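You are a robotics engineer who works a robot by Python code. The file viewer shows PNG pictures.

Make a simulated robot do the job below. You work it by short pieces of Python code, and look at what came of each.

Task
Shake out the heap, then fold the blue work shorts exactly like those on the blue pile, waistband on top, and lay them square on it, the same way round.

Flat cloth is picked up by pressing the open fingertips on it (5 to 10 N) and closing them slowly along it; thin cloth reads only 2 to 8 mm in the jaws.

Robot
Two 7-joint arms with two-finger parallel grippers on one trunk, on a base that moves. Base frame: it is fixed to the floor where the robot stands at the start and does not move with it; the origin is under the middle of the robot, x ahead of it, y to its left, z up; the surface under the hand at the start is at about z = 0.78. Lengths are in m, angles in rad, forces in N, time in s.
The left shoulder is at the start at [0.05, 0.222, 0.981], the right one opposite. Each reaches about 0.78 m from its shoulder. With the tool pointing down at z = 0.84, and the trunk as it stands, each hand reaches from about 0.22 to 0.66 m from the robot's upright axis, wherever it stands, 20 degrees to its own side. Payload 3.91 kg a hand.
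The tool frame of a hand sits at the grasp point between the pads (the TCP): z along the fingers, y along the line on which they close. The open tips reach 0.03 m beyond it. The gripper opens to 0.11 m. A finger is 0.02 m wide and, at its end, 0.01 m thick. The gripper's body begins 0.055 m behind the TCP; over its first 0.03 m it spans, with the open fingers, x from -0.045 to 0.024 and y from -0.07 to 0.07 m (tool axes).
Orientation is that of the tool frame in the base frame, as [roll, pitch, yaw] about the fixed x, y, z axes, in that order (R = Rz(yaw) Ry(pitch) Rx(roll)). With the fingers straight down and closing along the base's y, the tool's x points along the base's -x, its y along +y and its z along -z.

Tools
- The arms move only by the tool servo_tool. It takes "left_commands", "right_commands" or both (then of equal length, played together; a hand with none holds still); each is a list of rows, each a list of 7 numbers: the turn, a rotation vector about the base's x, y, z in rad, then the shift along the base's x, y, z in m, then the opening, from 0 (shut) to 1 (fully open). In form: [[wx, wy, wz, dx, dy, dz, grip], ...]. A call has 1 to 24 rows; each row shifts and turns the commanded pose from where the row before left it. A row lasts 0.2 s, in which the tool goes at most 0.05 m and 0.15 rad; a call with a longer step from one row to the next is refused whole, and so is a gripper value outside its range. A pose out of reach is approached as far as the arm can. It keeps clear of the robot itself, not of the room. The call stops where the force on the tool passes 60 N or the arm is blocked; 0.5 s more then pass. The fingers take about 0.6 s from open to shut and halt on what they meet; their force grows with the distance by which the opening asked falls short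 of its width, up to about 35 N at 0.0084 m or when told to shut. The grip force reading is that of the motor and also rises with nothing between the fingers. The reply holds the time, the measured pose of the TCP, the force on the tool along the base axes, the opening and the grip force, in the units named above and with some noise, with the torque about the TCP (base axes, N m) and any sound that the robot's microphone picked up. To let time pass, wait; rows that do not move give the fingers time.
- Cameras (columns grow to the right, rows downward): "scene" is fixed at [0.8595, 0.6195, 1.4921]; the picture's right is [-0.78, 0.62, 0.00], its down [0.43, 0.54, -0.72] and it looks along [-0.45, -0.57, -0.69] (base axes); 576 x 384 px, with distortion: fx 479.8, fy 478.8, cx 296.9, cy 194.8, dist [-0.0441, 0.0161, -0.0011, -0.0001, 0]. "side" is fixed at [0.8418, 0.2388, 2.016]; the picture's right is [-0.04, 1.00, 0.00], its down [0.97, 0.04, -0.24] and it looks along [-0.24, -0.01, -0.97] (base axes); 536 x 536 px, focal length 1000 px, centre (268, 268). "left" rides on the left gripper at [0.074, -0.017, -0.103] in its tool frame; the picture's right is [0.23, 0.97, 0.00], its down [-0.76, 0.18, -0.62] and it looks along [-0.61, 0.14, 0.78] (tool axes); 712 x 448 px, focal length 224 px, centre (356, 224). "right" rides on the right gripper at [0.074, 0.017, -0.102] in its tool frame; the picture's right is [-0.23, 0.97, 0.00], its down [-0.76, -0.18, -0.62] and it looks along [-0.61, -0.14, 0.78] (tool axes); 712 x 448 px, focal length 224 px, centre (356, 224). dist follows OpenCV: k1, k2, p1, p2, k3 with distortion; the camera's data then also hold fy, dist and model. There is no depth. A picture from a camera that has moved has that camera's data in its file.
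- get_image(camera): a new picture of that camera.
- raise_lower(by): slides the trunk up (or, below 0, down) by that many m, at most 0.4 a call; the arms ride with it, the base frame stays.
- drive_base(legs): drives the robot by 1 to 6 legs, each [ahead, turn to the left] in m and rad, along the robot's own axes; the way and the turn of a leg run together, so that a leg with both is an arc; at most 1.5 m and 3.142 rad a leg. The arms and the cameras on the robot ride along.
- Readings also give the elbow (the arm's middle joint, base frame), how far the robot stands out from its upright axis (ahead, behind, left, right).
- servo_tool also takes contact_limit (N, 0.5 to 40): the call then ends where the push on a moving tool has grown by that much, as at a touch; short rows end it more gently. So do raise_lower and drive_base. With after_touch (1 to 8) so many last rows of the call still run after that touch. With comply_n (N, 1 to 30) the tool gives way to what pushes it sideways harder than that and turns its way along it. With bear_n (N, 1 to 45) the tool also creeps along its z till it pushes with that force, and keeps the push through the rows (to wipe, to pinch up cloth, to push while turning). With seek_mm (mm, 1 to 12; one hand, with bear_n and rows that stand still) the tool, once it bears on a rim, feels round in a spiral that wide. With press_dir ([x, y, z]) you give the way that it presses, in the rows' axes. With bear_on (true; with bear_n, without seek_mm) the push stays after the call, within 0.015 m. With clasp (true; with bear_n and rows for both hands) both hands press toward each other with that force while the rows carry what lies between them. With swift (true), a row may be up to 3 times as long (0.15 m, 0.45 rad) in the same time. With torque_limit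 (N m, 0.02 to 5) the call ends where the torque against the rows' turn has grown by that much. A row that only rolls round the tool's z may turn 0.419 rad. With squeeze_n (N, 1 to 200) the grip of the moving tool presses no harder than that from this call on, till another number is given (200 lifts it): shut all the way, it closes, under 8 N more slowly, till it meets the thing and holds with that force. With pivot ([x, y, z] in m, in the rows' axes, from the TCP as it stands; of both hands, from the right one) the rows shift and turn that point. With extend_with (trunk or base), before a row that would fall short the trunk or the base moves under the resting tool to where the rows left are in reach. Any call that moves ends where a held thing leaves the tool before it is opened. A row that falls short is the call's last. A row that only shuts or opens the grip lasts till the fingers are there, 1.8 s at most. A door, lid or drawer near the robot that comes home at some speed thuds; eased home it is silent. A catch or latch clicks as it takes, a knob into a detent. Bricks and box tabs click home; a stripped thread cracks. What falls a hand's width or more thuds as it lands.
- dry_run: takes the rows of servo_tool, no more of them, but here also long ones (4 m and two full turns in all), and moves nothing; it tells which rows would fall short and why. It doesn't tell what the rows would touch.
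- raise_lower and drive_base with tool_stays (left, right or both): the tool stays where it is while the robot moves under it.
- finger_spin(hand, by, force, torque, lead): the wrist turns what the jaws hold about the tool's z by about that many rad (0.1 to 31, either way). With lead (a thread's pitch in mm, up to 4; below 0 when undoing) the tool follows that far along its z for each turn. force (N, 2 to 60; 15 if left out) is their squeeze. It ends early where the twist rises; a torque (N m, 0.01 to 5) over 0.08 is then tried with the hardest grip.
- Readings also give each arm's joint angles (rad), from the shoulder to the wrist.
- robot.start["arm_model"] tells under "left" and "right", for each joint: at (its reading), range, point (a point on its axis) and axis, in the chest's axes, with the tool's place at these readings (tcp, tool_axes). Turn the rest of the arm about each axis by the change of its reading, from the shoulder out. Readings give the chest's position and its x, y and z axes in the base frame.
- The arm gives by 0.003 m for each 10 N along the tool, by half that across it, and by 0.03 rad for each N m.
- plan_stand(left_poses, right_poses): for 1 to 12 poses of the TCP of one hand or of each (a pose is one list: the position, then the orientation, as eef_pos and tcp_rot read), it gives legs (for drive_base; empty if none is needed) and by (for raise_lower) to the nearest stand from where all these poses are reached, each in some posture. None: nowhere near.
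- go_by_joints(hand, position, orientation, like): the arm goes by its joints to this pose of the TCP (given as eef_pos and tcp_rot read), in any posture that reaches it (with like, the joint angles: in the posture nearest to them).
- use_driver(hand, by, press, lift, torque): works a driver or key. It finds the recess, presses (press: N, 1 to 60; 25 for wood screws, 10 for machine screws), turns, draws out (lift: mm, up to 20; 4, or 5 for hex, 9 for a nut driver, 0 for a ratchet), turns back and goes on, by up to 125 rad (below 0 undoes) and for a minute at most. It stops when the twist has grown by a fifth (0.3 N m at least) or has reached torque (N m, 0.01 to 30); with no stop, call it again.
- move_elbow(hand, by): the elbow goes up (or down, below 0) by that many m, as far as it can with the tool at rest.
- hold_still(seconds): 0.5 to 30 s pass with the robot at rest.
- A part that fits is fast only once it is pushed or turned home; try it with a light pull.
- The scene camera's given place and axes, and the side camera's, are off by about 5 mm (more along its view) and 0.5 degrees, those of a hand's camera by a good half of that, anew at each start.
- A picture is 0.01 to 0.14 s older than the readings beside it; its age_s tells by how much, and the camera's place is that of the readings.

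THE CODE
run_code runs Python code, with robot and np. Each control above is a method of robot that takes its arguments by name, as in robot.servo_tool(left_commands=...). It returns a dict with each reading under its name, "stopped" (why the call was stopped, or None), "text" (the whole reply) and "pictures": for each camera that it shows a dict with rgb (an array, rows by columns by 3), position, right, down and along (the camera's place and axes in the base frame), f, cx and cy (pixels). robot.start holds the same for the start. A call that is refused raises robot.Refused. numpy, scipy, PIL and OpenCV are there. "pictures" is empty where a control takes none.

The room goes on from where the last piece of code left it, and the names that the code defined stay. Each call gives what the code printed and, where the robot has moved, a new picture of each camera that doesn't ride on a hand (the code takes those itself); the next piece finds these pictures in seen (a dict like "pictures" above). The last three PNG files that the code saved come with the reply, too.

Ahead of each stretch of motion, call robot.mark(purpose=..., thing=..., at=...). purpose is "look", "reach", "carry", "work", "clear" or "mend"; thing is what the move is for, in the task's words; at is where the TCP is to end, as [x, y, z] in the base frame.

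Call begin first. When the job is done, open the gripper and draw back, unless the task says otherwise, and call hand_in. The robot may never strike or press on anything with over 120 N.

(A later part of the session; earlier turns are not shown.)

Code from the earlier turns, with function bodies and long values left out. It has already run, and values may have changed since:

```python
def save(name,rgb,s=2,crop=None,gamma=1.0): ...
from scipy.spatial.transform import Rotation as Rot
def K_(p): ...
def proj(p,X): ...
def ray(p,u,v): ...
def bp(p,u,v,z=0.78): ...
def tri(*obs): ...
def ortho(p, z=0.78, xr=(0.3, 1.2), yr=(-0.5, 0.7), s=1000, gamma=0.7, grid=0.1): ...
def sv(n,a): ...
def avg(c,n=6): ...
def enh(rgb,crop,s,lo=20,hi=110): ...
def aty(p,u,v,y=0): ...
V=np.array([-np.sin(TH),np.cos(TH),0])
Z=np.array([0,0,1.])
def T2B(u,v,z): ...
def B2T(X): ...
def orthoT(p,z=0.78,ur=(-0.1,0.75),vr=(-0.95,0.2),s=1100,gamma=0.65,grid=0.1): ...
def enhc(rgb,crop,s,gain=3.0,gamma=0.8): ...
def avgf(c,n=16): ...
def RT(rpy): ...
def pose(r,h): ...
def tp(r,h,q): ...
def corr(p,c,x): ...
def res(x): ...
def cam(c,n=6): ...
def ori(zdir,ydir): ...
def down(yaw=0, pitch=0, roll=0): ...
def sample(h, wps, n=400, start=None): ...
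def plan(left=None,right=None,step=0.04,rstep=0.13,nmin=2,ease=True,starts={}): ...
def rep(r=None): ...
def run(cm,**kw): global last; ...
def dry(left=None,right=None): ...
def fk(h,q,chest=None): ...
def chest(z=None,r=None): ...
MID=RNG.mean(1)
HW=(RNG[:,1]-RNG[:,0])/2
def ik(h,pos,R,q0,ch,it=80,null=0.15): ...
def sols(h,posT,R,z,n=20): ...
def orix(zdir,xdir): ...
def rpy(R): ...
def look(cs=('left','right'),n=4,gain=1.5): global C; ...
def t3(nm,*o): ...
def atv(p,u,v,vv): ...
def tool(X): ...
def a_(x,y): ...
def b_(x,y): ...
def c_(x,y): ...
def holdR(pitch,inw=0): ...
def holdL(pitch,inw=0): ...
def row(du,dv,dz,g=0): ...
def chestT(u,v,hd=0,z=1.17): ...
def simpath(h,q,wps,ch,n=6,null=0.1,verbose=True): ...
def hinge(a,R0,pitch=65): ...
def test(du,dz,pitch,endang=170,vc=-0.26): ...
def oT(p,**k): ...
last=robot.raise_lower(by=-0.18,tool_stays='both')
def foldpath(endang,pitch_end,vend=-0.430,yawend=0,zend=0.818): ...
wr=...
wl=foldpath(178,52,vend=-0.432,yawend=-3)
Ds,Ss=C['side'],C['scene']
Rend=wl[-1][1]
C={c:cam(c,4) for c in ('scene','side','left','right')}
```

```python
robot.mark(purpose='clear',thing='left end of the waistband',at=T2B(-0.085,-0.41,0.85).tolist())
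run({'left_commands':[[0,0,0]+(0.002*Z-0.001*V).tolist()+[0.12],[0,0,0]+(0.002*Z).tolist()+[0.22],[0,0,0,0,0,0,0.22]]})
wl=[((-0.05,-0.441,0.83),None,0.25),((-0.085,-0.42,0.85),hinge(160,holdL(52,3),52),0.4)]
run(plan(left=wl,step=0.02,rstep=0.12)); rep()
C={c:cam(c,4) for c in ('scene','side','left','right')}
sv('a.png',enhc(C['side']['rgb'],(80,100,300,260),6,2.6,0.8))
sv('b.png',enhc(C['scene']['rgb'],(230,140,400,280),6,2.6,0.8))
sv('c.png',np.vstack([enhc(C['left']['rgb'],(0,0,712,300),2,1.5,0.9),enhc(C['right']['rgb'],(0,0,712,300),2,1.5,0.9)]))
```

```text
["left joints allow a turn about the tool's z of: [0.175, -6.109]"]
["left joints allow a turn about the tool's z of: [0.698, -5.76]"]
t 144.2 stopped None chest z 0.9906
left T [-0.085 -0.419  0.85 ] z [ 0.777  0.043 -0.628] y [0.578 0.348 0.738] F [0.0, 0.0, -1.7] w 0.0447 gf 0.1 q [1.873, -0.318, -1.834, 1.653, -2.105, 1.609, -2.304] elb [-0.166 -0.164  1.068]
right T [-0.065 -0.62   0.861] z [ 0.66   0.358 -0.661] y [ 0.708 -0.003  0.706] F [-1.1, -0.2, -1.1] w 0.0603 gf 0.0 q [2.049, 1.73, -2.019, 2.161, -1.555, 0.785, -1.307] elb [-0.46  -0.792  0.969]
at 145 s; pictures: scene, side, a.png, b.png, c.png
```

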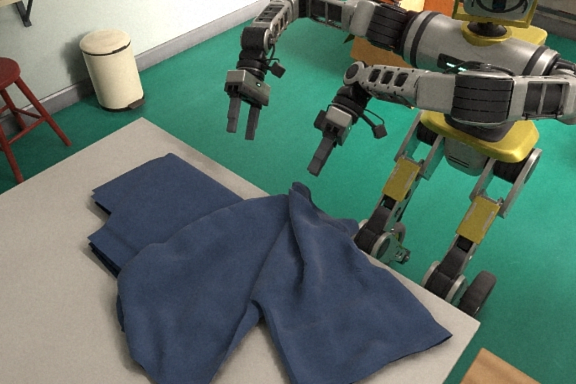

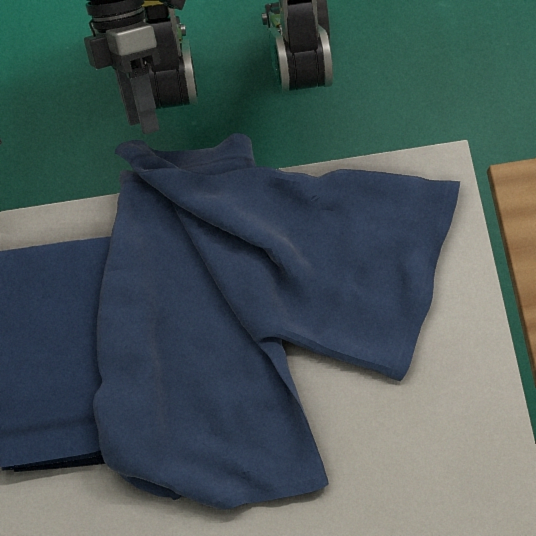

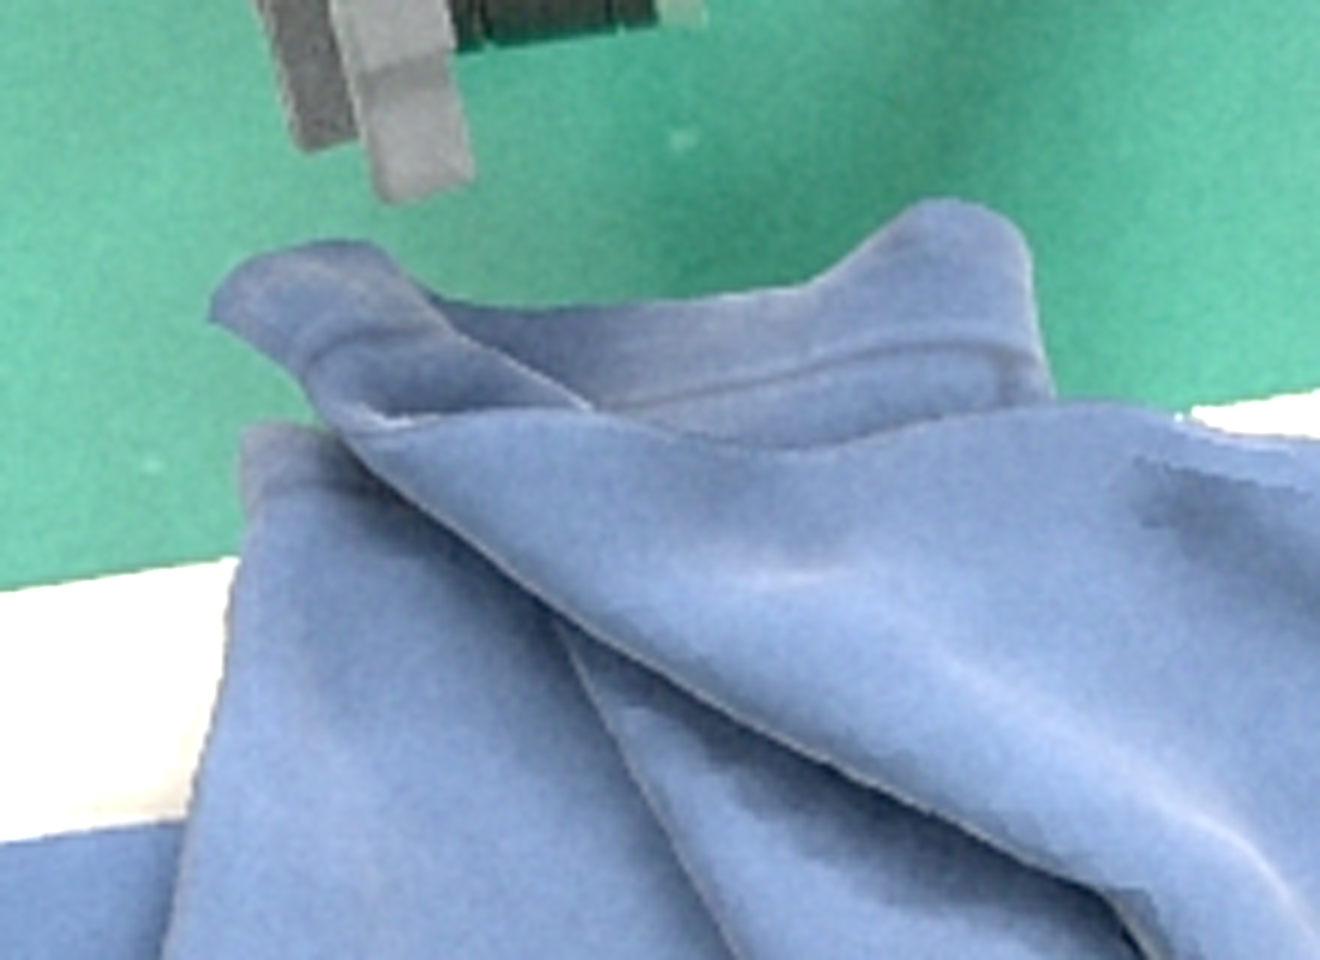

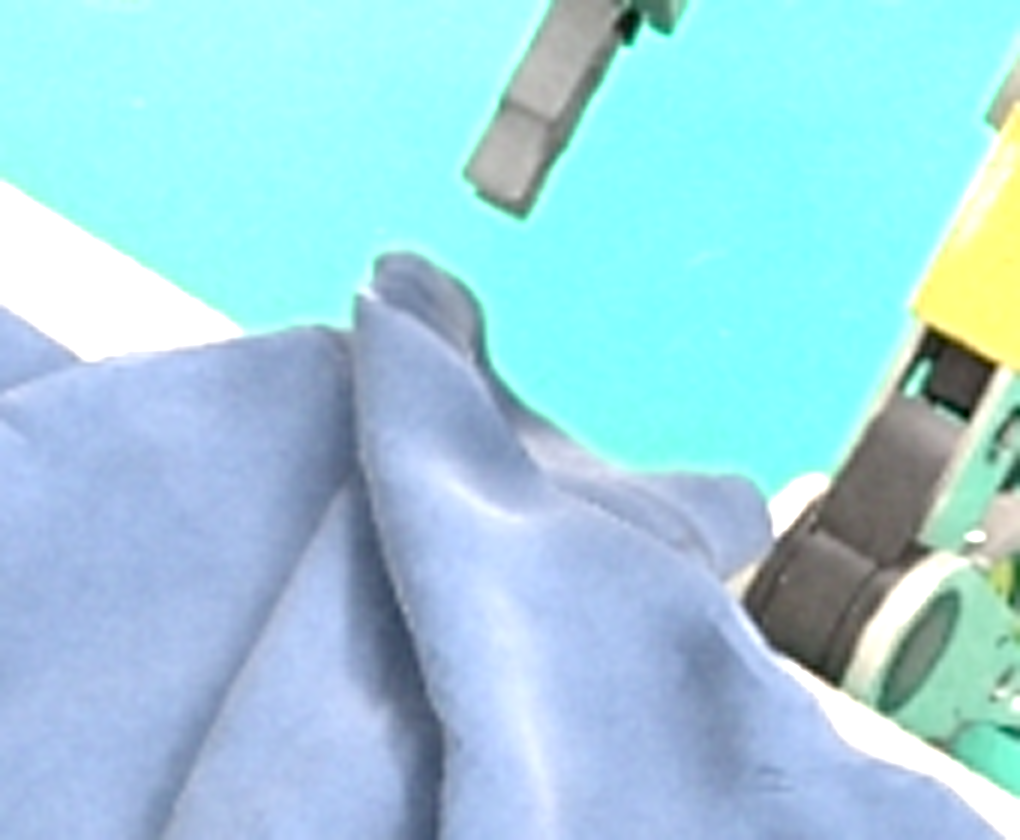

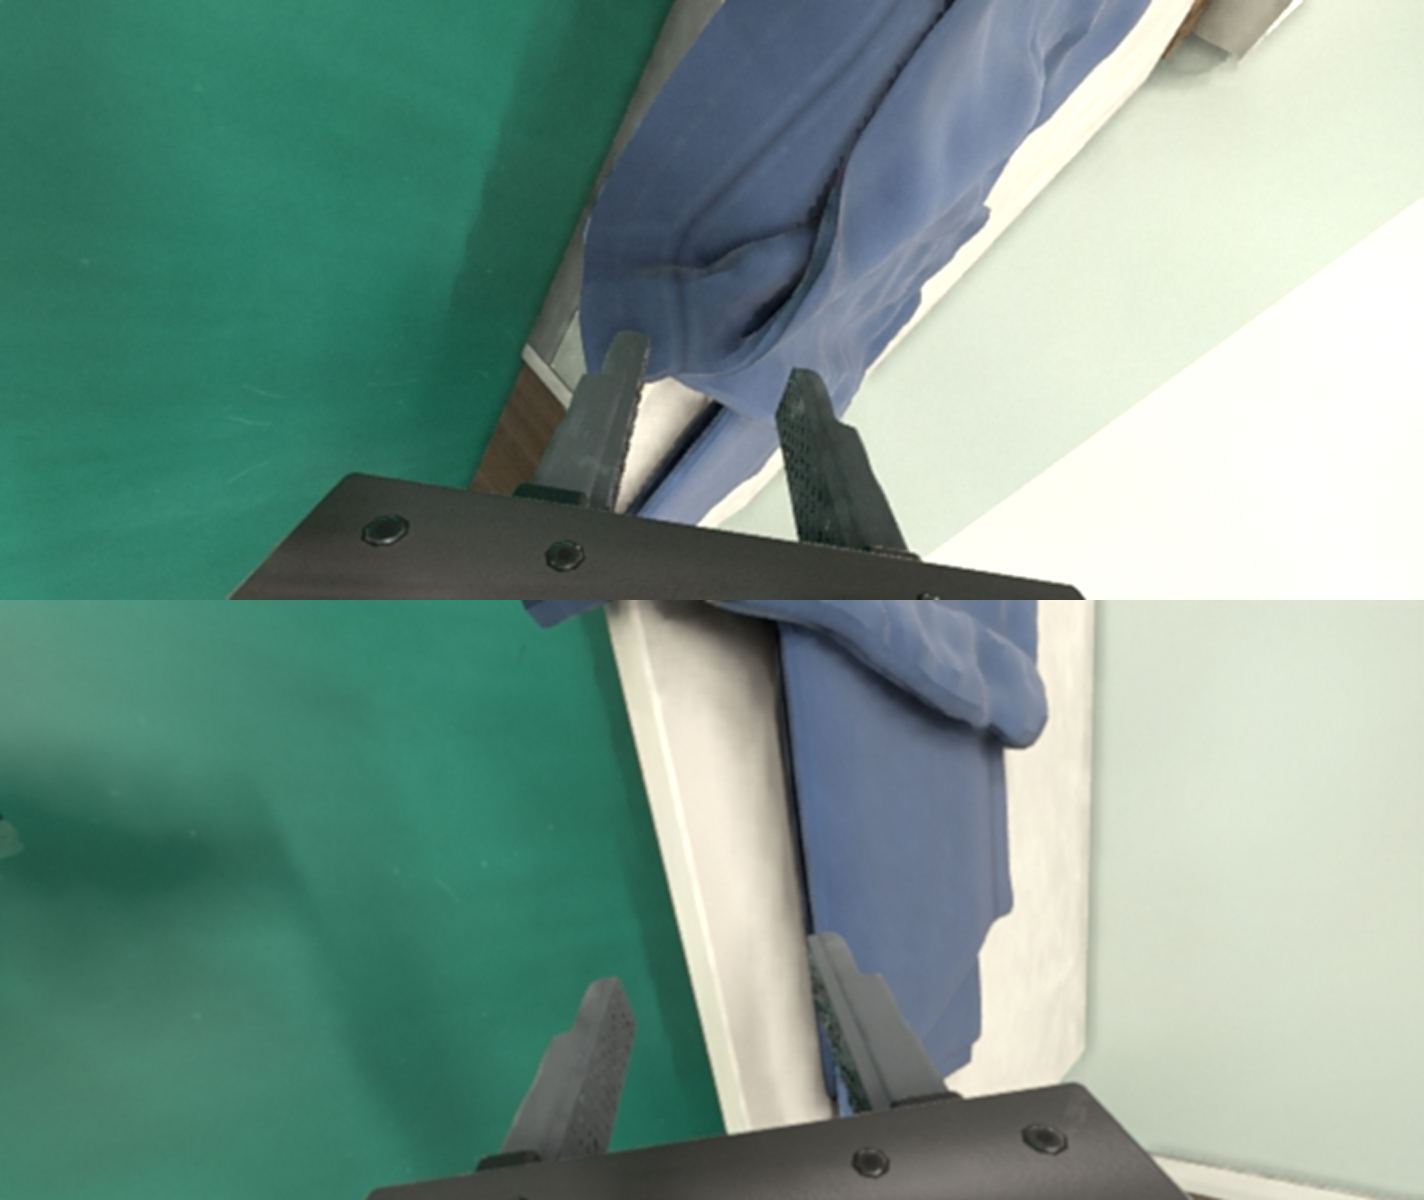

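```python
wl=[((-0.09,-0.36,0.86),hinge(100,holdL(50,10),50),0.6),((-0.095,-0.275,0.835),holdL(50,20),0.8)]
wr=[((-0.075,-0.58,0.85),holdR(48,21),0.7),((-0.09,-0.475,0.825),holdR(50,20),0.9)]
dry(left=wl,right=wr)
```

```text
every row is in reach
at 145 s; pictures: scene, side
```

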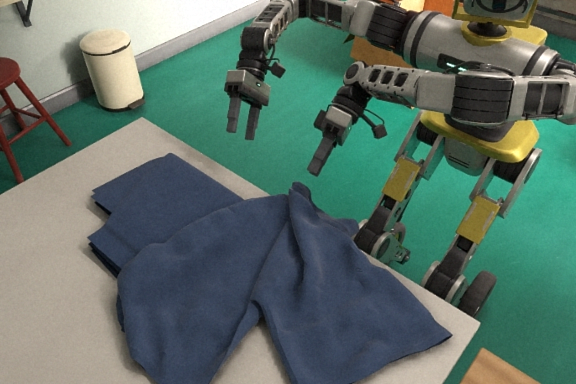

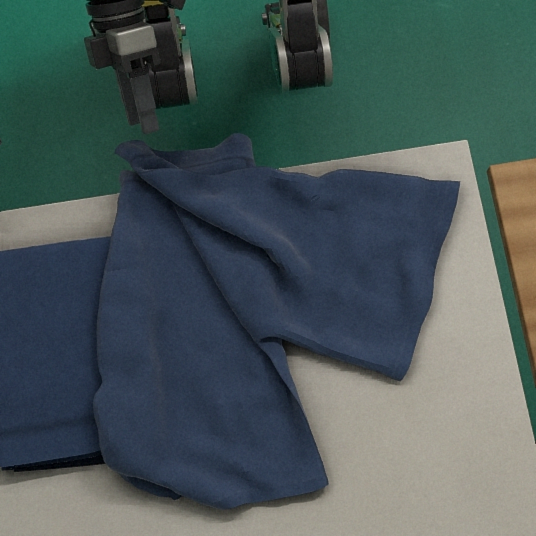

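```python
wr=[((-0.075,-0.58,0.85),holdR(48,21),0.7),((-0.095,-0.478,0.83),holdR(50,20),0.9)]
robot.mark(purpose='reach',thing='folded waistband: centre fold and stacked ends',at=T2B(-0.03,-0.295,0.80).tolist())
run(plan(left=wl,right=wr,step=0.035,rstep=0.145)); rep()
C={c:cam(c,6) for c in ('scene','side','left','right')}
sv('a.png',enhc(C['side']['rgb'],(80,100,300,260),6,2.6,0.8))
sv('c.png',np.vstack([enhc(C['left']['rgb'],(150,0,560,260),3.4,1.9,0.9),enhc(C['right']['rgb'],(150,0,560,260),3.4,1.9,0.9)]))
```

```text
['right hand out of reach, approached as far as the arm can: row 20 (row 20: joint 4 at its end (1 is at the shoulder); short by 0.007 m and 0.0 rad)', "left joints allow a turn about the tool's z of: [4.363, -3.316]", "right joints allow a turn about the tool's z of: [3.316, -2.793]"]
t 149.6 stopped None chest z 0.9924
left T [-0.095 -0.279  0.837] z [ 0.706 -0.345 -0.618] y [-0.636  0.074 -0.768] F [0.9, 0.8, -0.3] w 0.0876 gf 0.0 q [1.176, 0.468, -1.391, 2.356, -2.71, 1.573, -0.093] elb [-0.175  0.064  0.89 ]
right T [-0.091 -0.49   0.832] z [ 0.719  0.349 -0.601] y [ 0.642 -0.001  0.767] F [-1.3, -1.8, -0.5] w 0.0981 gf 0.2 q [1.878, 1.468, -2.117, 2.508, -2.489, 0.712, -0.3] elb [-0.389 -0.79   0.997]
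at 150 s; pictures: scene, side, a.png, c.png
```

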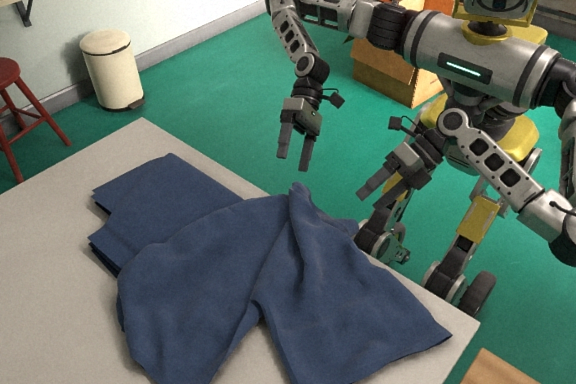

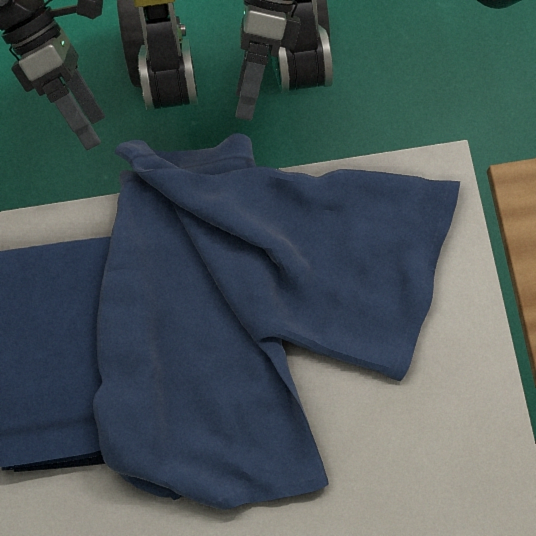

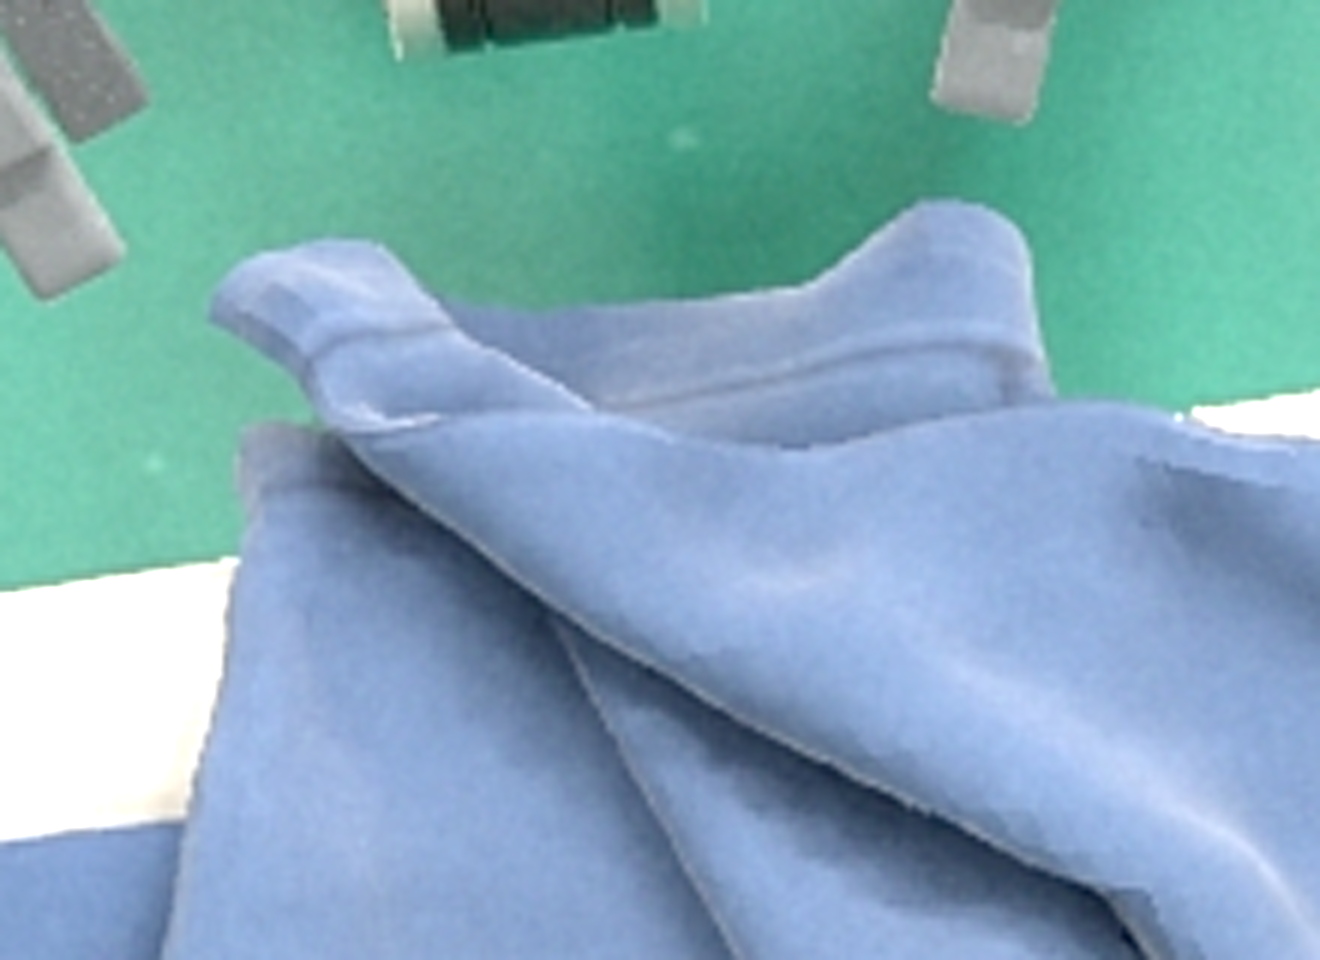

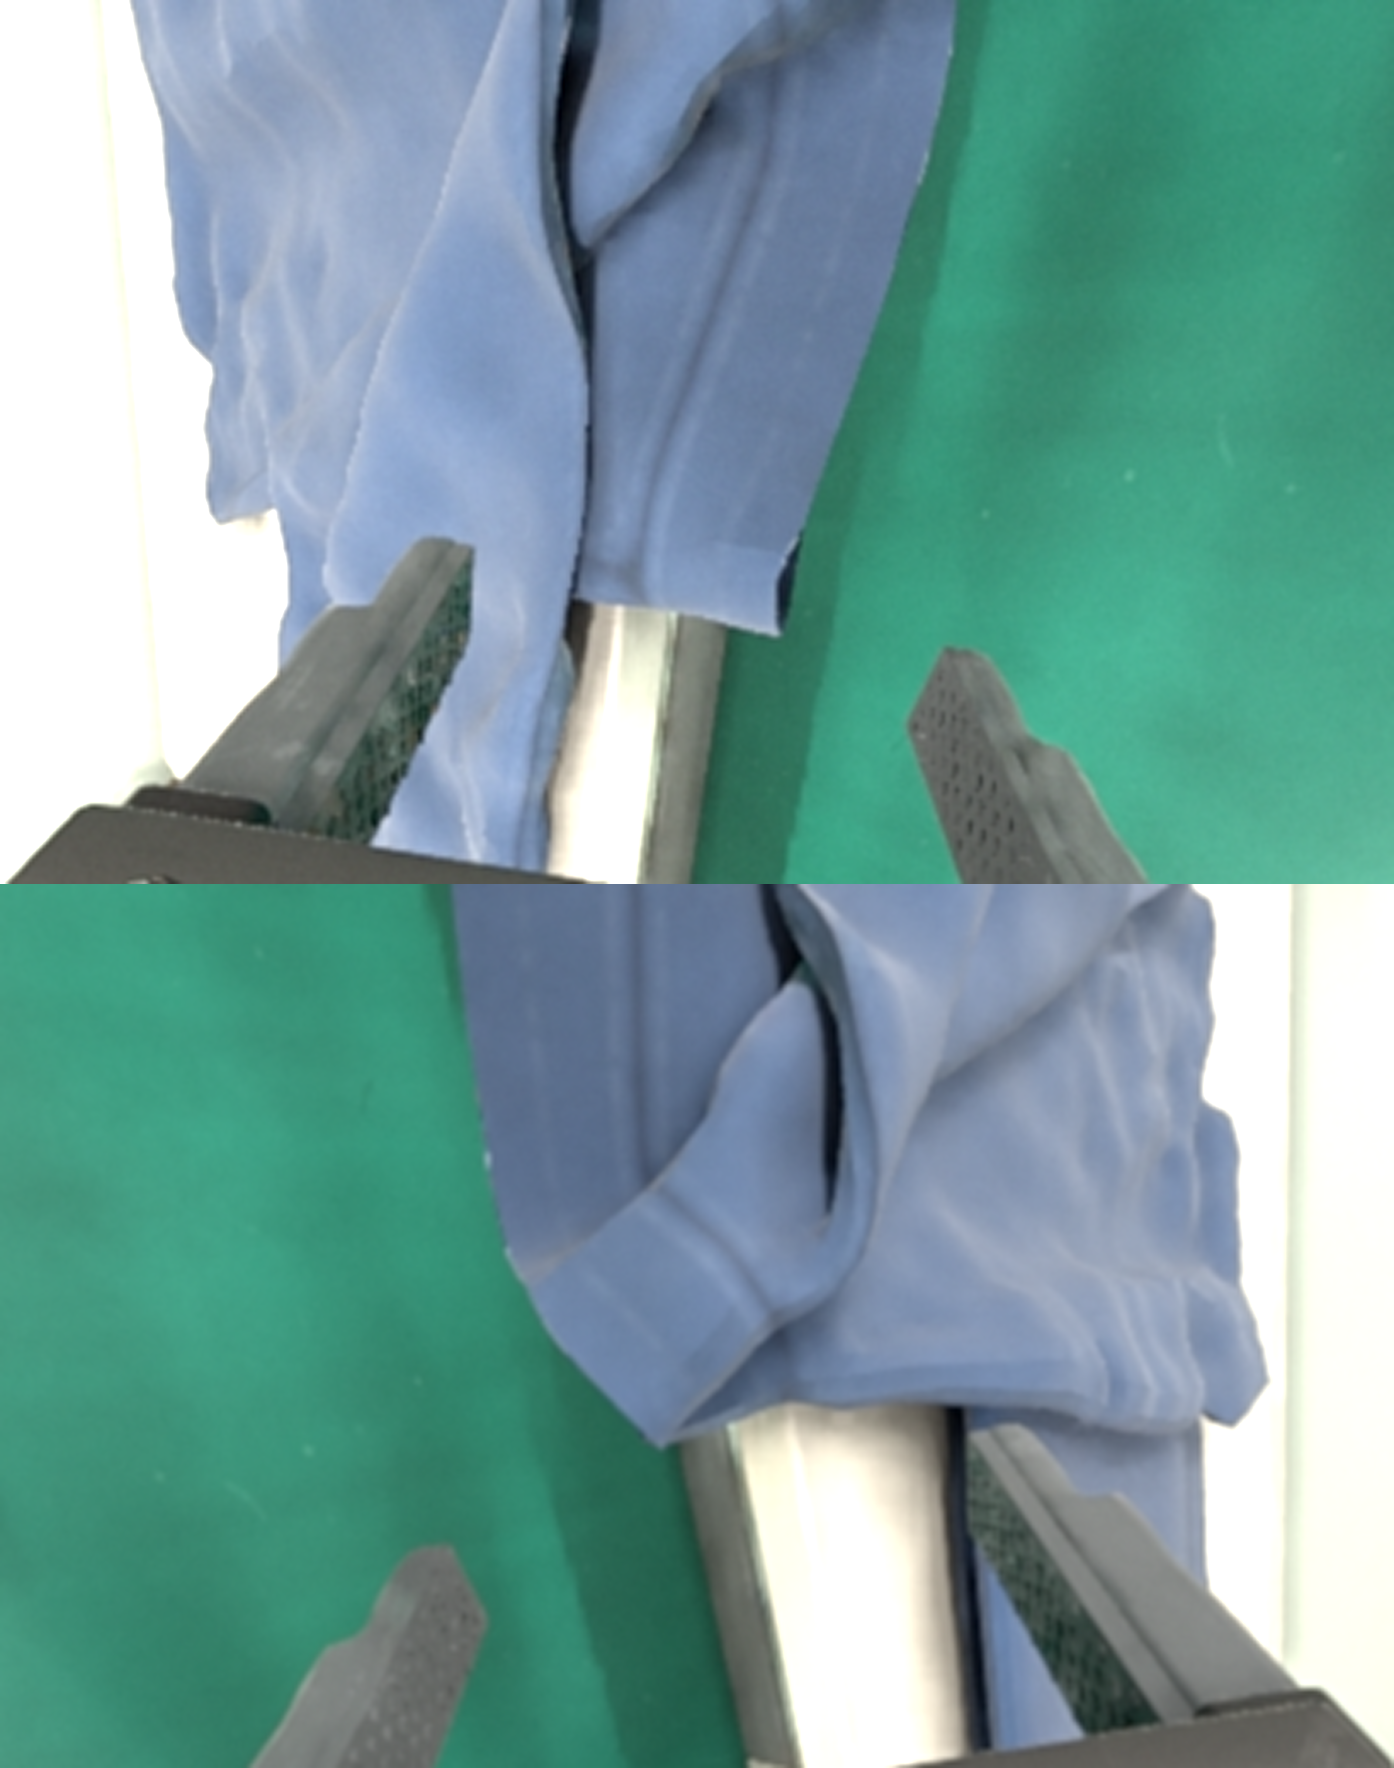

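```python
Ll,Rl,Ds,Ss=C['left'],C['right'],C['side'],C['scene']
def r_(x,y): return (Rl,150+x/3.4,(y-884)/3.4)
def l_(x,y): return (Ll,150+x/3.4,y/3.4)
def d_(x,y): return (Ds,80+x/6,100+y/6)
t3('B corner',r_(662,1446),d_(210,315))
t3('B seam',r_(775,1322),d_(303,370))
t3('B kink',r_(525,1285),d_(375,243))
t3('B seam kink',r_(655,1190),d_(455,325))
t3('A seam',r_(790,1400),d_(258,500))
t3('A edge',r_(690,1435),d_(243,440))
t3('T junction',l_(645,590),d_(1000,350))
t3('loop top edge',l_(780,635),d_(1020,235))
t3('loop top edge2',l_(782,560),d_(930,200))
t3('mid edge',l_(900,240),d_(640,300))
t3('table edge',l_(672,650),d_(1200,410))
t3('flap tip',r_(865,1240),d_(370,440))
```

```text
B corner [-0.051 -0.462  0.785] [0.0014, 0.0014]
B seam [-0.028 -0.441  0.805] [0.0016, 0.0016]
B kink [-0.068 -0.424  0.773] [0.0025, 0.0025]
B seam kink [-0.04  -0.409  0.789] [0.0014, 0.0014]
A seam [-0.006 -0.457  0.788] [0.0003, 0.0003]
A edge [-0.027 -0.461  0.77 ] [0.0005, 0.0005]
T junction [-0.016 -0.292  0.787] [0.0024, 0.0024]
loop top edge [-0.049 -0.285  0.768] [0.0006, 0.0006]
loop top edge2 [-0.055 -0.304  0.78 ] [0.0004, 0.0004]
mid edge [-0.053 -0.374  0.754] [0.0028, 0.0028]
table edge [-0.003 -0.261  0.761] [0.0088, 0.0088]
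flap tip [-0.006 -0.428  0.817] [0.0016, 0.0016]
at 150 s; pictures: none, as the robot has not moved
```

```python
def scan(h,pT,R,ch,branch=1,n=40):
    rng=np.random.default_rng(1); out=[]
    for i in range(n):
        q0=np.array([rng.uniform(-.5,2),rng.uniform(0,1.2),rng.uniform(-2,0.3),rng.uniform(1,2.2),rng.uniform(-2.5,0) if branch>0 else rng.uniform(-0.5,2),branch*rng.uniform(.3,1.3),rng.uniform(-2,1)])
        q,ep,er,el=ik(h,T2B(*pT),R,q0,ch,it=40,null=0.0 if i%2 else 0.1)
        if ep<0.002 and er<0.02: out.append((np.min(HW-np.abs(q-MID)),q,B2T(el)))
    out.sort(key=lambda o:-o[0])
    for b in(1,-1):
        o=[x for x in out if x[1][5]*b>0][:1]
        for m,q,el in o: print('  ',h,'margin %.2f'%m,q.round(2),'elb',el)
for z in (0.85,0.99,1.15):
  for pt in (65,80):
    ch=chestT(-0.481,-0.275,-0.4,z); print(z,pt)
    scan('left',(-0.04,-0.29,0.79),holdL(pt,22),ch,n=16); scan('right',(-0.04,-0.45,0.79),holdR(pt,22),ch,n=16)
```

```text
0.85 65
   left margin 0.24 [ 2.12  0.39 -2.01  2.27 -2.6   1.15  0.53] elb [-0.184  0.04   0.991]
   left margin 0.24 [ 0.67  0.03 -0.72  2.27  0.02 -1.66  2.22] elb [-0.233 -0.06   0.626]
   right margin 0.06 [ 2.17  1.23 -2.15  2.46 -2.59  0.75 -0.05] elb [-0.334 -0.774  0.905]
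   right margin 0.06 [ 0.47  0.66 -0.18  2.46  0.7  -1.4   2.15] elb [-0.308 -0.677  0.647]
0.85 80
   left margin 0.20 [ 0.47  0.03 -0.75  2.31 -0.23 -1.34  2.08] elb [-0.282 -0.058  0.591]
   right margin 0.01 [ 0.47  1.08 -0.51  2.5  -2.84  0.88 -0.56] elb [-0.352 -0.756  0.726]
   right margin 0.01 [ 0.38  0.99 -0.39  2.5   0.35 -0.91  2.45] elb [-0.354 -0.743  0.7  ]
0.99 65
   left margin 0.35 [ 0.18  0.07 -0.7   2.17 -0.21 -1.15  2.09] elb [-0.363 -0.047  0.699]
   right margin 0.17 [-0.04  0.49 -0.14  2.34 -2.67  0.97 -1.3 ] elb [-0.426 -0.635  0.725]
   right margin 0.17 [-0.05  0.43 -0.11  2.34  0.48 -1.    1.77] elb [-0.428 -0.619  0.718]
0.99 80
   left margin 0.39 [-0.03  0.   -0.64  2.12 -0.39 -0.73  1.96] elb [-0.421 -0.065  0.692]
   right margin 0.22 [-0.2   0.33 -0.07  2.29 -2.64  0.63 -1.65] elb [-0.47  -0.592  0.71 ]
   right margin 0.22 [-0.2   0.3  -0.06  2.29  0.52 -0.64  1.45] elb [-0.471 -0.585  0.708]
1.15 65
   left margin 0.35 [-0.13 -0.06 -0.51  1.77 -0.26 -0.51  1.9 ] elb [-0.452 -0.079  0.854]
   right margin 0.39 [-0.25  0.24 -0.1   1.92 -2.47  0.53 -1.91] elb [-0.485 -0.565  0.864]
   right margin 0.60 [-0.23  0.35 -0.19  1.92  0.58 -0.46  1.43] elb [-0.479 -0.595  0.872]
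1.15 80
   left margin 0.18 [-0.25 -0.22 -0.34  1.65 -2.68  0.1  -2.26] elb [-0.482 -0.124  0.865]
   left margin 0.22 [-0.23 -0.18 -0.38  1.65  0.05 -0.09  1.33] elb [-0.479 -0.113  0.862]
   right margin 0.72 [-0.24  0.44 -0.32  1.8  -2.09  0.02 -2.23] elb [-0.478 -0.619  0.881]
   right margin 0.72 [-0.24  0.44 -0.31  1.8   1.08 -0.02  0.88] elb [-0.479 -0.618  0.881]
at 150 s; pictures: none, as the robot has not moved
```

```python
FL=Rot.from_rotvec([0,0,np.pi]).as_matrix()
def hL(p,i=15): return holdL(p,i)@FL
def hR(p,i=15): return holdR(p,i)@FL
chA=chestT(-0.481,-0.275,-0.4,1.10)
QL=ik('left',T2B(-0.10,-0.275,0.92),hL(85),[0.2,0.15,-0.6,2.1,-0.3,-0.8,-1.2],chA,null=0.02); print(QL)
QR=ik('right',T2B(-0.10,-0.465,0.92),hR(85),[0.0,0.4,-0.2,2.2,0.5,-0.6,-1.6],chA,null=0.02); print(QR)
def both(ql,qr,pts,ch,vl,vr,null=0.05):
    ql=simpath('left',ql,[((u,vl,z),hL(p)) for u,z,p in pts],ch,null=null)
    qr=simpath('right',qr,[((u,vr,z),hR(p)) for u,z,p in pts],ch,null=null); return ql,qr
ql,qr=both(QL[0],QR[0],[(-0.09,0.79,85),(-0.04,0.79,85),(0.05,1.0,60),(0.15,1.3,50)],chA,-0.295,-0.445)
print('forward'); chB=chestT(-0.33,-0.275,-0.4,1.10)
ql,qr=both(ql,qr,[(0.42,1.3,60),(0.2,1.15,40),(0.0,1.06,10),(0.1,0.99,0),(0.22,0.83,-10)],chB,-0.17,-0.32)
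```

```text
(array([-0.043,  0.182, -0.906,  2.286, -0.858, -0.922, -0.775]), np.float64(2.482534153247273e-16), 6.714422553893516e-16, array([-0.071,  0.378,  0.804]))
(array([-0.468,  0.396, -0.077,  2.5  ,  0.081, -0.483, -1.308]), np.float64(2.3263411494723067e-16), 7.161785830017401e-16, array([-0.061, -0.227,  0.845]))
left [-0.09  -0.295  0.79 ] [ 0.01  0.25 -1.03  1.85 -1.26 -0.81 -0.15] err 0.000 0.00 elb [-0.417  0.004  0.808]
left [-0.04  -0.295  0.79 ] [ 0.18  0.25 -1.05  1.74 -1.13 -0.81 -0.11] err 0.000 0.00 elb [-0.367  0.004  0.814]
left [ 0.05  -0.295  1.   ] [ 0.87  0.13 -0.83  1.9   0.13 -1.49 -0.73] err 0.000 0.00 elb [-0.194 -0.031  0.919]
left [ 0.15  -0.295  1.3  ] [ 2.02 -0.13 -0.89  0.54  0.96 -1.41 -1.05] err 0.000 0.00 elb [-0.172 -0.11   1.239]
right [-0.09  -0.445  0.79 ] [-0.48  0.27 -0.19  2.07 -0.21 -0.05 -1.2 ] err 0.000 0.00 elb [-0.55  -0.571  0.836]
right [-0.04  -0.445  0.79 ] [-0.3   0.3  -0.24  1.95 -0.28 -0.11 -1.06] err 0.000 0.00 elb [-0.498 -0.58   0.821]
right [ 0.05  -0.445  1.   ] [ 0.7   0.65 -0.51  2.11  0.55 -1.29 -0.91] err 0.000 0.00 elb [-0.265 -0.672  0.926]
right [ 0.15  -0.445  1.3  ] [ 1.91  0.33 -0.85  0.9   1.1  -1.53 -1.21] err 0.000 0.00 elb [-0.167 -0.582  1.207]
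forward
left [ 0.42 -0.17  1.3 ] [ 2.04 -0.1  -0.92  0.03  1.13 -0.99 -1.58] err 0.031 0.02 elb [-0.022 -0.1    1.244]
left [ 0.2  -0.17  1.15] [ 2.97 -0.4  -0.36  0.03  1.65 -1.7  -3.  ] err 0.591 2.40 elb [-0.251 -0.176  1.37 ]
left [ 0.   -0.17  1.06] [ 2.97 -0.4  -1.01  0.03  0.97 -1.8  -2.99] err 0.513 2.12 elb [-0.243 -0.185  1.365]
left [ 0.1  -0.17  0.99] [ 2.92 -0.4  -1.32  0.03  0.7  -1.91 -2.59] err 0.600 1.74 elb [-0.224 -0.188  1.361]
left [ 0.22 -0.17  0.83] [ 2.97 -0.4  -1.31  0.03  0.74 -1.64 -2.81] err 0.838 2.18 elb [-0.238 -0.188  1.363]
right [ 0.42 -0.32  1.3 ] [ 2.03 -0.21 -1.05  0.03  1.19 -0.96 -1.47] err 0.043 0.02 elb [-0.028 -0.421  1.237]
right [ 0.2  -0.32  1.15] [ 2.97 -0.4  -0.64  0.03  1.56 -1.52 -3.  ] err 0.539 2.23 elb [-0.25  -0.37   1.368]
right [ 0.   -0.32  1.06] [ 2.97 -0.4  -1.35  0.03  0.84 -2.01 -2.67] err 0.511 1.65 elb [-0.239 -0.364  1.363]
right [ 0.1  -0.32  0.99] [ 2.82 -0.4  -1.26  0.03  0.92 -1.92 -2.45] err 0.538 1.60 elb [-0.201 -0.364  1.355]
right [ 0.22 -0.32  0.83] [ 2.6  -0.4  -1.09  0.03  1.13 -1.61 -2.46] err 0.635 1.84 elb [-0.151 -0.366  1.333]
at 150 s; pictures: none, as the robot has not moved
```

```python
chA=chestT(-0.481,-0.275,-0.4,1.12)
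QL=ik('left',T2B(-0.085,-0.27,0.90),hL(85),[0.1,0.2,-0.8,2.1,-0.7,-0.8,-0.8],chA,null=0.0); print(QL)
QR=ik('right',T2B(-0.085,-0.47,0.90),hR(85),[-0.3,0.45,-0.2,2.3,0.3,-0.4,-1.5],chA,null=0.0); print(QR)
for h,Q in (('right',QR),('left',QL)):
    q0=np.array(last[h+'_joint angles'])
    for s in np.linspace(0,1,9):
        p,R,pts,_=fk(h,q0+(Q[0]-q0)*s,chA); print(h,B2T(p),'elb',B2T(pts[3]),'wr',B2T(pts[5]))
```

```text
(array([-0.103,  0.185, -0.825,  2.168, -0.914, -0.757, -0.679]), np.float64(4.1540741810552243e-16), 5.345612355874687e-16, array([-0.088,  0.377,  0.825]))
(array([-0.463,  0.337, -0.07 ,  2.349,  0.21 , -0.349, -1.483]), np.float64(1.7772239894833365e-16), 5.648657273109073e-16, array([-0.066, -0.211,  0.859]))
right [-0.089 -0.491  0.959] elb [-0.386 -0.792  1.124] wr [-0.226 -0.558  1.073]
right [-0.128 -0.414  0.94 ] elb [-0.344 -0.782  1.116] wr [-0.216 -0.529  1.063]
right [-0.172 -0.339  0.951] elb [-0.309 -0.767  1.084] wr [-0.212 -0.497  1.05 ]
right [-0.201 -0.284  0.991] elb [-0.292 -0.746  1.034] wr [-0.213 -0.468  1.037]
right [-0.199 -0.26   1.043] elb [-0.298 -0.721  0.975] wr [-0.215 -0.449  1.025]
right [-0.162 -0.275  1.078] elb [-0.331 -0.693  0.919] wr [-0.217 -0.443  1.011]
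right [-0.108 -0.323  1.066] elb [-0.387 -0.662  0.875] wr [-0.221 -0.454  0.989]
right [-0.072 -0.393  1.001] elb [-0.46  -0.629  0.853] wr [-0.234 -0.481  0.956]
right [-0.085 -0.47   0.9  ] elb [-0.541 -0.594  0.859] wr [-0.268 -0.519  0.916]
left [-0.093 -0.28   0.964] elb [-0.174  0.062  1.018] wr [-0.228 -0.215  1.082]
left [-0.158 -0.34   0.935] elb [-0.19   0.052  0.978] wr [-0.228 -0.22   1.065]
left [-0.221 -0.385  0.947] elb [-0.212  0.043  0.94 ] wr [-0.229 -0.224  1.048]
left [-0.258 -0.411  0.991] elb [-0.24   0.034  0.906] wr [-0.23  -0.227  1.03 ]
left [-0.255 -0.415  1.044] elb [-0.274  0.024  0.877] wr [-0.233 -0.229  1.01 ]
left [-0.212 -0.396  1.076] elb [-0.313  0.015  0.854] wr [-0.237 -0.229  0.989]
left [-0.15  -0.36   1.065] elb [-0.355  0.006  0.837] wr [-0.244 -0.228  0.966]
left [-0.098 -0.315  1.002] elb [-0.4   -0.004  0.827] wr [-0.254 -0.225  0.941]
left [-0.085 -0.27   0.9  ] elb [-0.446 -0.013  0.825] wr [-0.268 -0.221  0.916]
at 150 s; pictures: none, as the robot has not moved
```

```python
for dz in (0.0,0.1,0.16):
  for pt,iw in ((80,40),(80,50),(88,50)):
    wl=[((-0.095,-0.279,0.837+dz),None,0.8),((-0.085,-0.235,0.79+dz),holdL(pt,iw),0.8),((-0.04,-0.285,0.785+dz),None,0.8)]
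    wr=[((-0.091,-0.49,0.832+dz),None,0.8),((-0.085,-0.50,0.79+dz),holdR(pt,iw),0.8),((-0.04,-0.455,0.785+dz),None,0.8)]
    print(dz,pt,iw,end=' '); dry(left=wl,right=wr)
```

```text
0.0 80 40 left hand would fall short: row 2, 3 (row 2: joint 5 at its end (1 is at the shoulder); short by 0.05 m and 0.471 rad; another posture of the arm reaches the last pose; with extend_with the robot looks for a place from which the rows are in reach)
0.0 80 50 left hand would fall short: row 2, 3 (row 2: joint 5 at its end (1 is at the shoulder); short by 0.05 m and 0.559 rad; another posture of the arm reaches the last pose; with extend_with the robot looks for a place from which the rows are in reach)
0.0 88 50 left hand would fall short: row 2, 3 (row 2: joint 5 at its end (1 is at the shoulder); short by 0.053 m and 0.663 rad; another posture of the arm reaches the last pose; with extend_with the robot looks for a place from which the rows are in reach)
0.1 80 40 left hand would fall short: row 2, 3 (row 2: joint 4, 5 at its end (1 is at the shoulder); short by 0.024 m and 0.227 rad; another posture of the arm reaches the last pose; with extend_with the robot looks for a place from which the rows are in reach)
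right hand would fall short: row 1, 2 (row 1: joint 4 at its end (1 is at the shoulder); short by 0.09 m and 0.0 rad; another posture of the arm reaches the last pose; with extend_with the robot looks for a place from which the rows are in reach)
0.1 80 50 right hand would fall short: row 1 (row 1: joint 4 at its end (1 is at the shoulder); short by 0.09 m and 0.0 rad; another posture of the arm reaches the last pose; with extend_with the robot looks for a place from which the rows are in reach)
0.1 88 50 right hand would fall short: row 1 (row 1: joint 4 at its end (1 is at the shoulder); short by 0.09 m and 0.0 rad; another posture of the arm reaches the last pose; with extend_with the robot looks for a place from which the rows are in reach)
0.16 80 40 left hand would fall short: row 2 (row 2: joint 4 at its end (1 is at the shoulder); short by 0.022 m and 0.192 rad; another posture of the arm reaches the last pose; with extend_with the robot looks for a place from which the rows are in reach)
right hand would fall short: row 1 (row 1: joint 4 at its end (1 is at the shoulder); short by 0.151 m and 0.0 rad; another posture of the arm reaches the last pose; with extend_with the robot looks for a place from which the rows are in reach)
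0.16 80 50 right hand would fall short: row 1 (row 1: joint 4 at its end (1 is at the shoulder); short by 0.151 m and 0.0 rad; another posture of the arm reaches the last pose; with extend_with the robot looks for a place from which the rows are in reach)
0.16 88 50 right hand would fall short: row 1 (row 1: joint 4 at its end (1 is at the shoulder); short by 0.151 m and 0.0 rad; another posture of the arm reaches the last pose; with extend_with the robot looks for a place from which the rows are in reach)
at 150 s; pictures: scene, side
```

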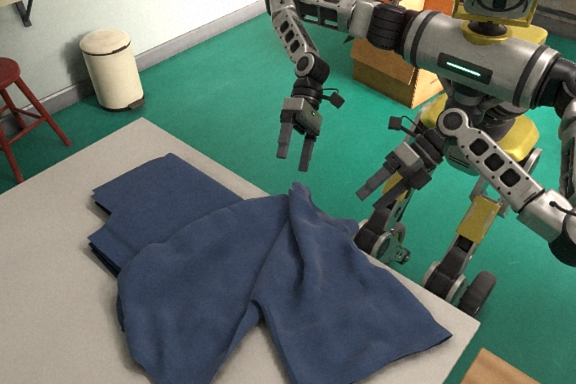

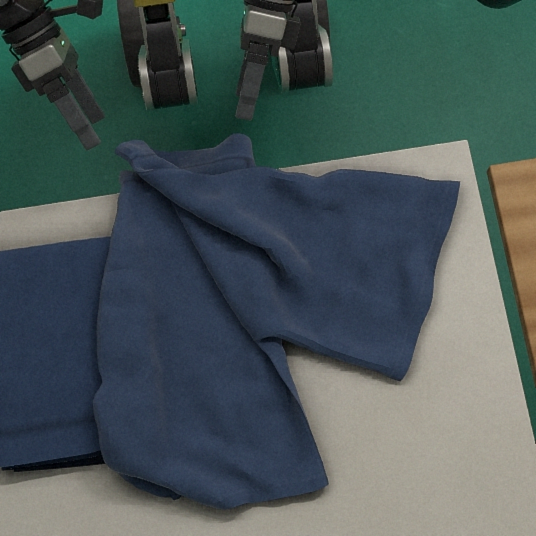

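```python
PT,IW=86,50
wl=[((-0.088,-0.232,0.885),holdL(PT,IW),0.85)]; wr=[((-0.092,-0.51,0.885),holdR(PT,IW),0.85)]
dry(left=wl,right=wr)
run(plan(left=wl,right=wr,step=0.03,rstep=0.12)); rep()
```

```text
left hand would fall short: row 1 (row 1: joint 5 at its end (1 is at the shoulder); short by 0.048 m and 0.559 rad; another posture of the arm reaches the last pose; with extend_with the robot looks for a place from which the rows are in reach)
['left hand out of reach, approached as far as the arm can: row 3 (row 3: joint 5 at its end (1 is at the shoulder); short by 0.004 m and 0.052 rad)', "left joints allow a turn about the tool's z of: [3.142, -3.142]", "right joints allow a turn about the tool's z of: [3.665, -2.443]"]
t 150.9 stopped None chest z 0.9911
left T [-0.093 -0.265  0.852] z [ 0.746 -0.478 -0.463] y [-0.484  0.087 -0.87 ] F [-0.3, -0.2, 0.0] w 0.0906 gf 0.2 q [1.506, 0.637, -1.745, 2.447, -2.862, 1.255, 0.131] elb [-0.179  0.108  0.971]
right T [-0.092 -0.497  0.85 ] z [ 0.756  0.511 -0.409] y [0.457 0.035 0.889] F [-1.5, 0.6, -1.0] w 0.0981 gf 0.1 q [1.843, 1.639, -2.133, 2.47, -2.531, 0.353, -0.55] elb [-0.437 -0.793  0.98 ]
at 151 s; pictures: scene, side
```

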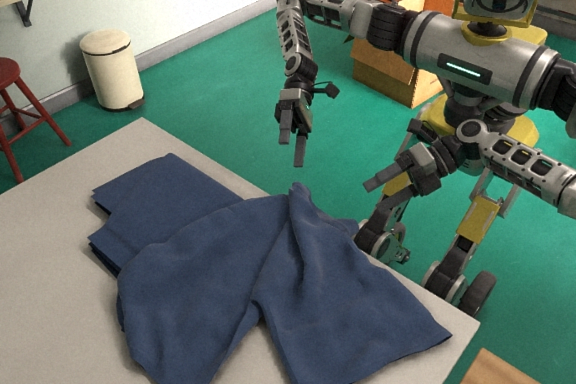

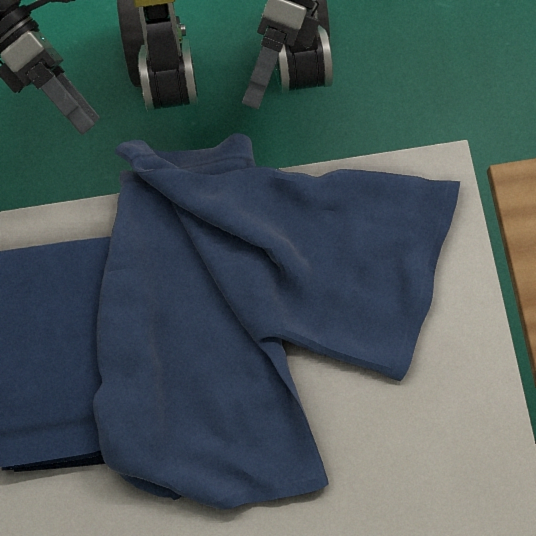

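```python
def dryrows(cm):
    n=len(next(iter(cm.values())))
    if n>24:
        k=int(np.ceil(n/24)); cm2={}
        for a,b in cm.items():
            b=np.array(b); rows=[]
            for i in range(0,n,k):
                blk=b[i:i+k]; Rt=Rot.identity()
                for r_ in blk: Rt=Rot.from_rotvec(r_[:3])*Rt
                rows.append(list(Rt.as_rotvec())+list(blk[:,3:6].sum(0))+[blk[-1,6]])
            cm2[a]=rows
        cm=cm2
    t=robot.dry_run(**cm)['text']; return t
def ok(cm): 
    t=dryrows(cm); print(t[:260]); return t.startswith('every row')
for zz,p1,i1,pe,ie in [(0.885,60,52,84,52),(0.9,60,55,84,55),(0.91,55,55,82,55),(0.885,55,60,85,60),(0.92,55,50,84,50)]:
    wl=[((-0.085,-0.235,zz),holdL(p1,i1),0.85),((-0.085,-0.228,zz),holdL(pe,ie),0.85)]
    wr=[((-0.092,-0.505,zz),holdR(74,42),0.85),((-0.092,-0.51,zz),holdR(86,50),0.85)]
    print(zz,p1,i1,pe,ie,end=' '); ok(plan(left=wl,right=wr,step=0.03,rstep=0.12))
```

```text
0.885 60 52 84 52 every row is in reach
0.9 60 55 84 55 every row is in reach
0.91 55 55 82 55 every row is in reach
0.885 55 60 85 60 every row is in reach
0.92 55 50 84 50 every row is in reach
at 151 s; pictures: scene, side
```

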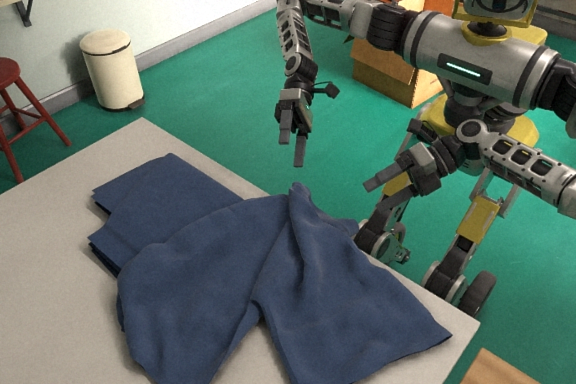

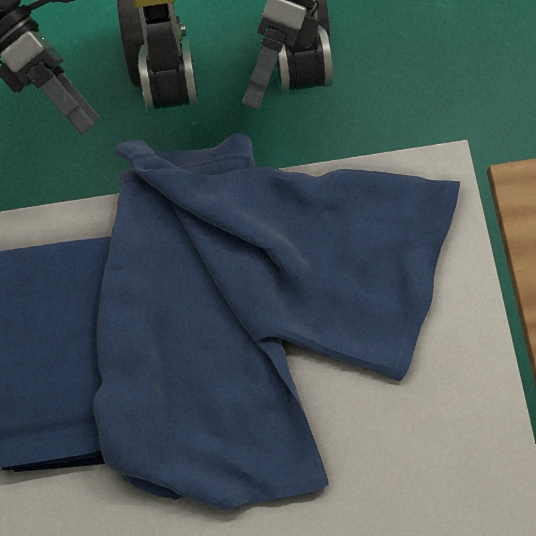

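```python
zz=0.91
wl=[((-0.085,-0.235,zz),holdL(60,52),0.85),((-0.085,-0.228,zz),holdL(84,52),0.85)]
wr=[((-0.092,-0.505,zz),holdR(74,42),0.85),((-0.092,-0.51,zz),holdR(86,50),0.85)]
cm=plan(left=wl,right=wr,step=0.03,rstep=0.12)
if ok(cm):
    run(cm); rep()
    if np.linalg.norm(B2T(pose(last,'left')[0])-np.array([-0.085,-0.228,zz]))<0.006:
        last=robot.raise_lower(by=-0.125); rep()
C={c:cam(c,4) for c in ('scene','side','left','right')}
sv('c.png',np.vstack([enhc(C['left']['rgb'],(150,0,560,260),3,1.9,0.9),enhc(C['right']['rgb'],(150,0,560,260),3,1.9,0.9)]))
```

```text
every row is in reach
["left joints allow a turn about the tool's z of: [2.269, -4.014]", "right joints allow a turn about the tool's z of: [6.283, 0.0]"]
t 153.1 stopped None chest z 0.9913
left T [-0.084 -0.228  0.91 ] z [ 0.608 -0.791 -0.068] y [-0.108  0.002 -0.994] F [-0.5, 0.5, 0.5] w 0.0936 gf 0.1 q [0.742, 0.986, -0.983, 2.428, -2.876, 0.457, -0.599] elb [-0.3    0.187  0.867]
right T [-0.092 -0.51   0.91 ] z [ 0.641  0.766 -0.047] y [0.069 0.003 0.998] F [-2.4, -0.9, -1.3] w 0.0933 gf 0.1 q [2.405, 1.843, -2.58, 2.274, -0.377, 0.342, -3.0] elb [-0.471 -0.784  0.928]
t 155.1 stopped None chest z 0.8658
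left T [-0.084 -0.228  0.785] z [ 0.608 -0.791 -0.068] y [-0.108  0.002 -0.994] F [-0.7, 1.5, 0.8] w 0.0936 gf 0.0 q [0.723, 0.979, -0.956, 2.428, -2.843, 0.463, -0.635] elb [-0.301  0.186  0.739]
right T [-0.092 -0.51   0.785] z [ 0.641  0.766 -0.047] y [0.069 0.003 0.998] F [-1.8, -1.2, -0.1] w 0.0933 gf 0.0 q [2.381, 1.834, -2.557, 2.278, -0.354, 0.339, -3.018] elb [-0.472 -0.785  0.806]
at 155 s; pictures: scene, side, c.png
```

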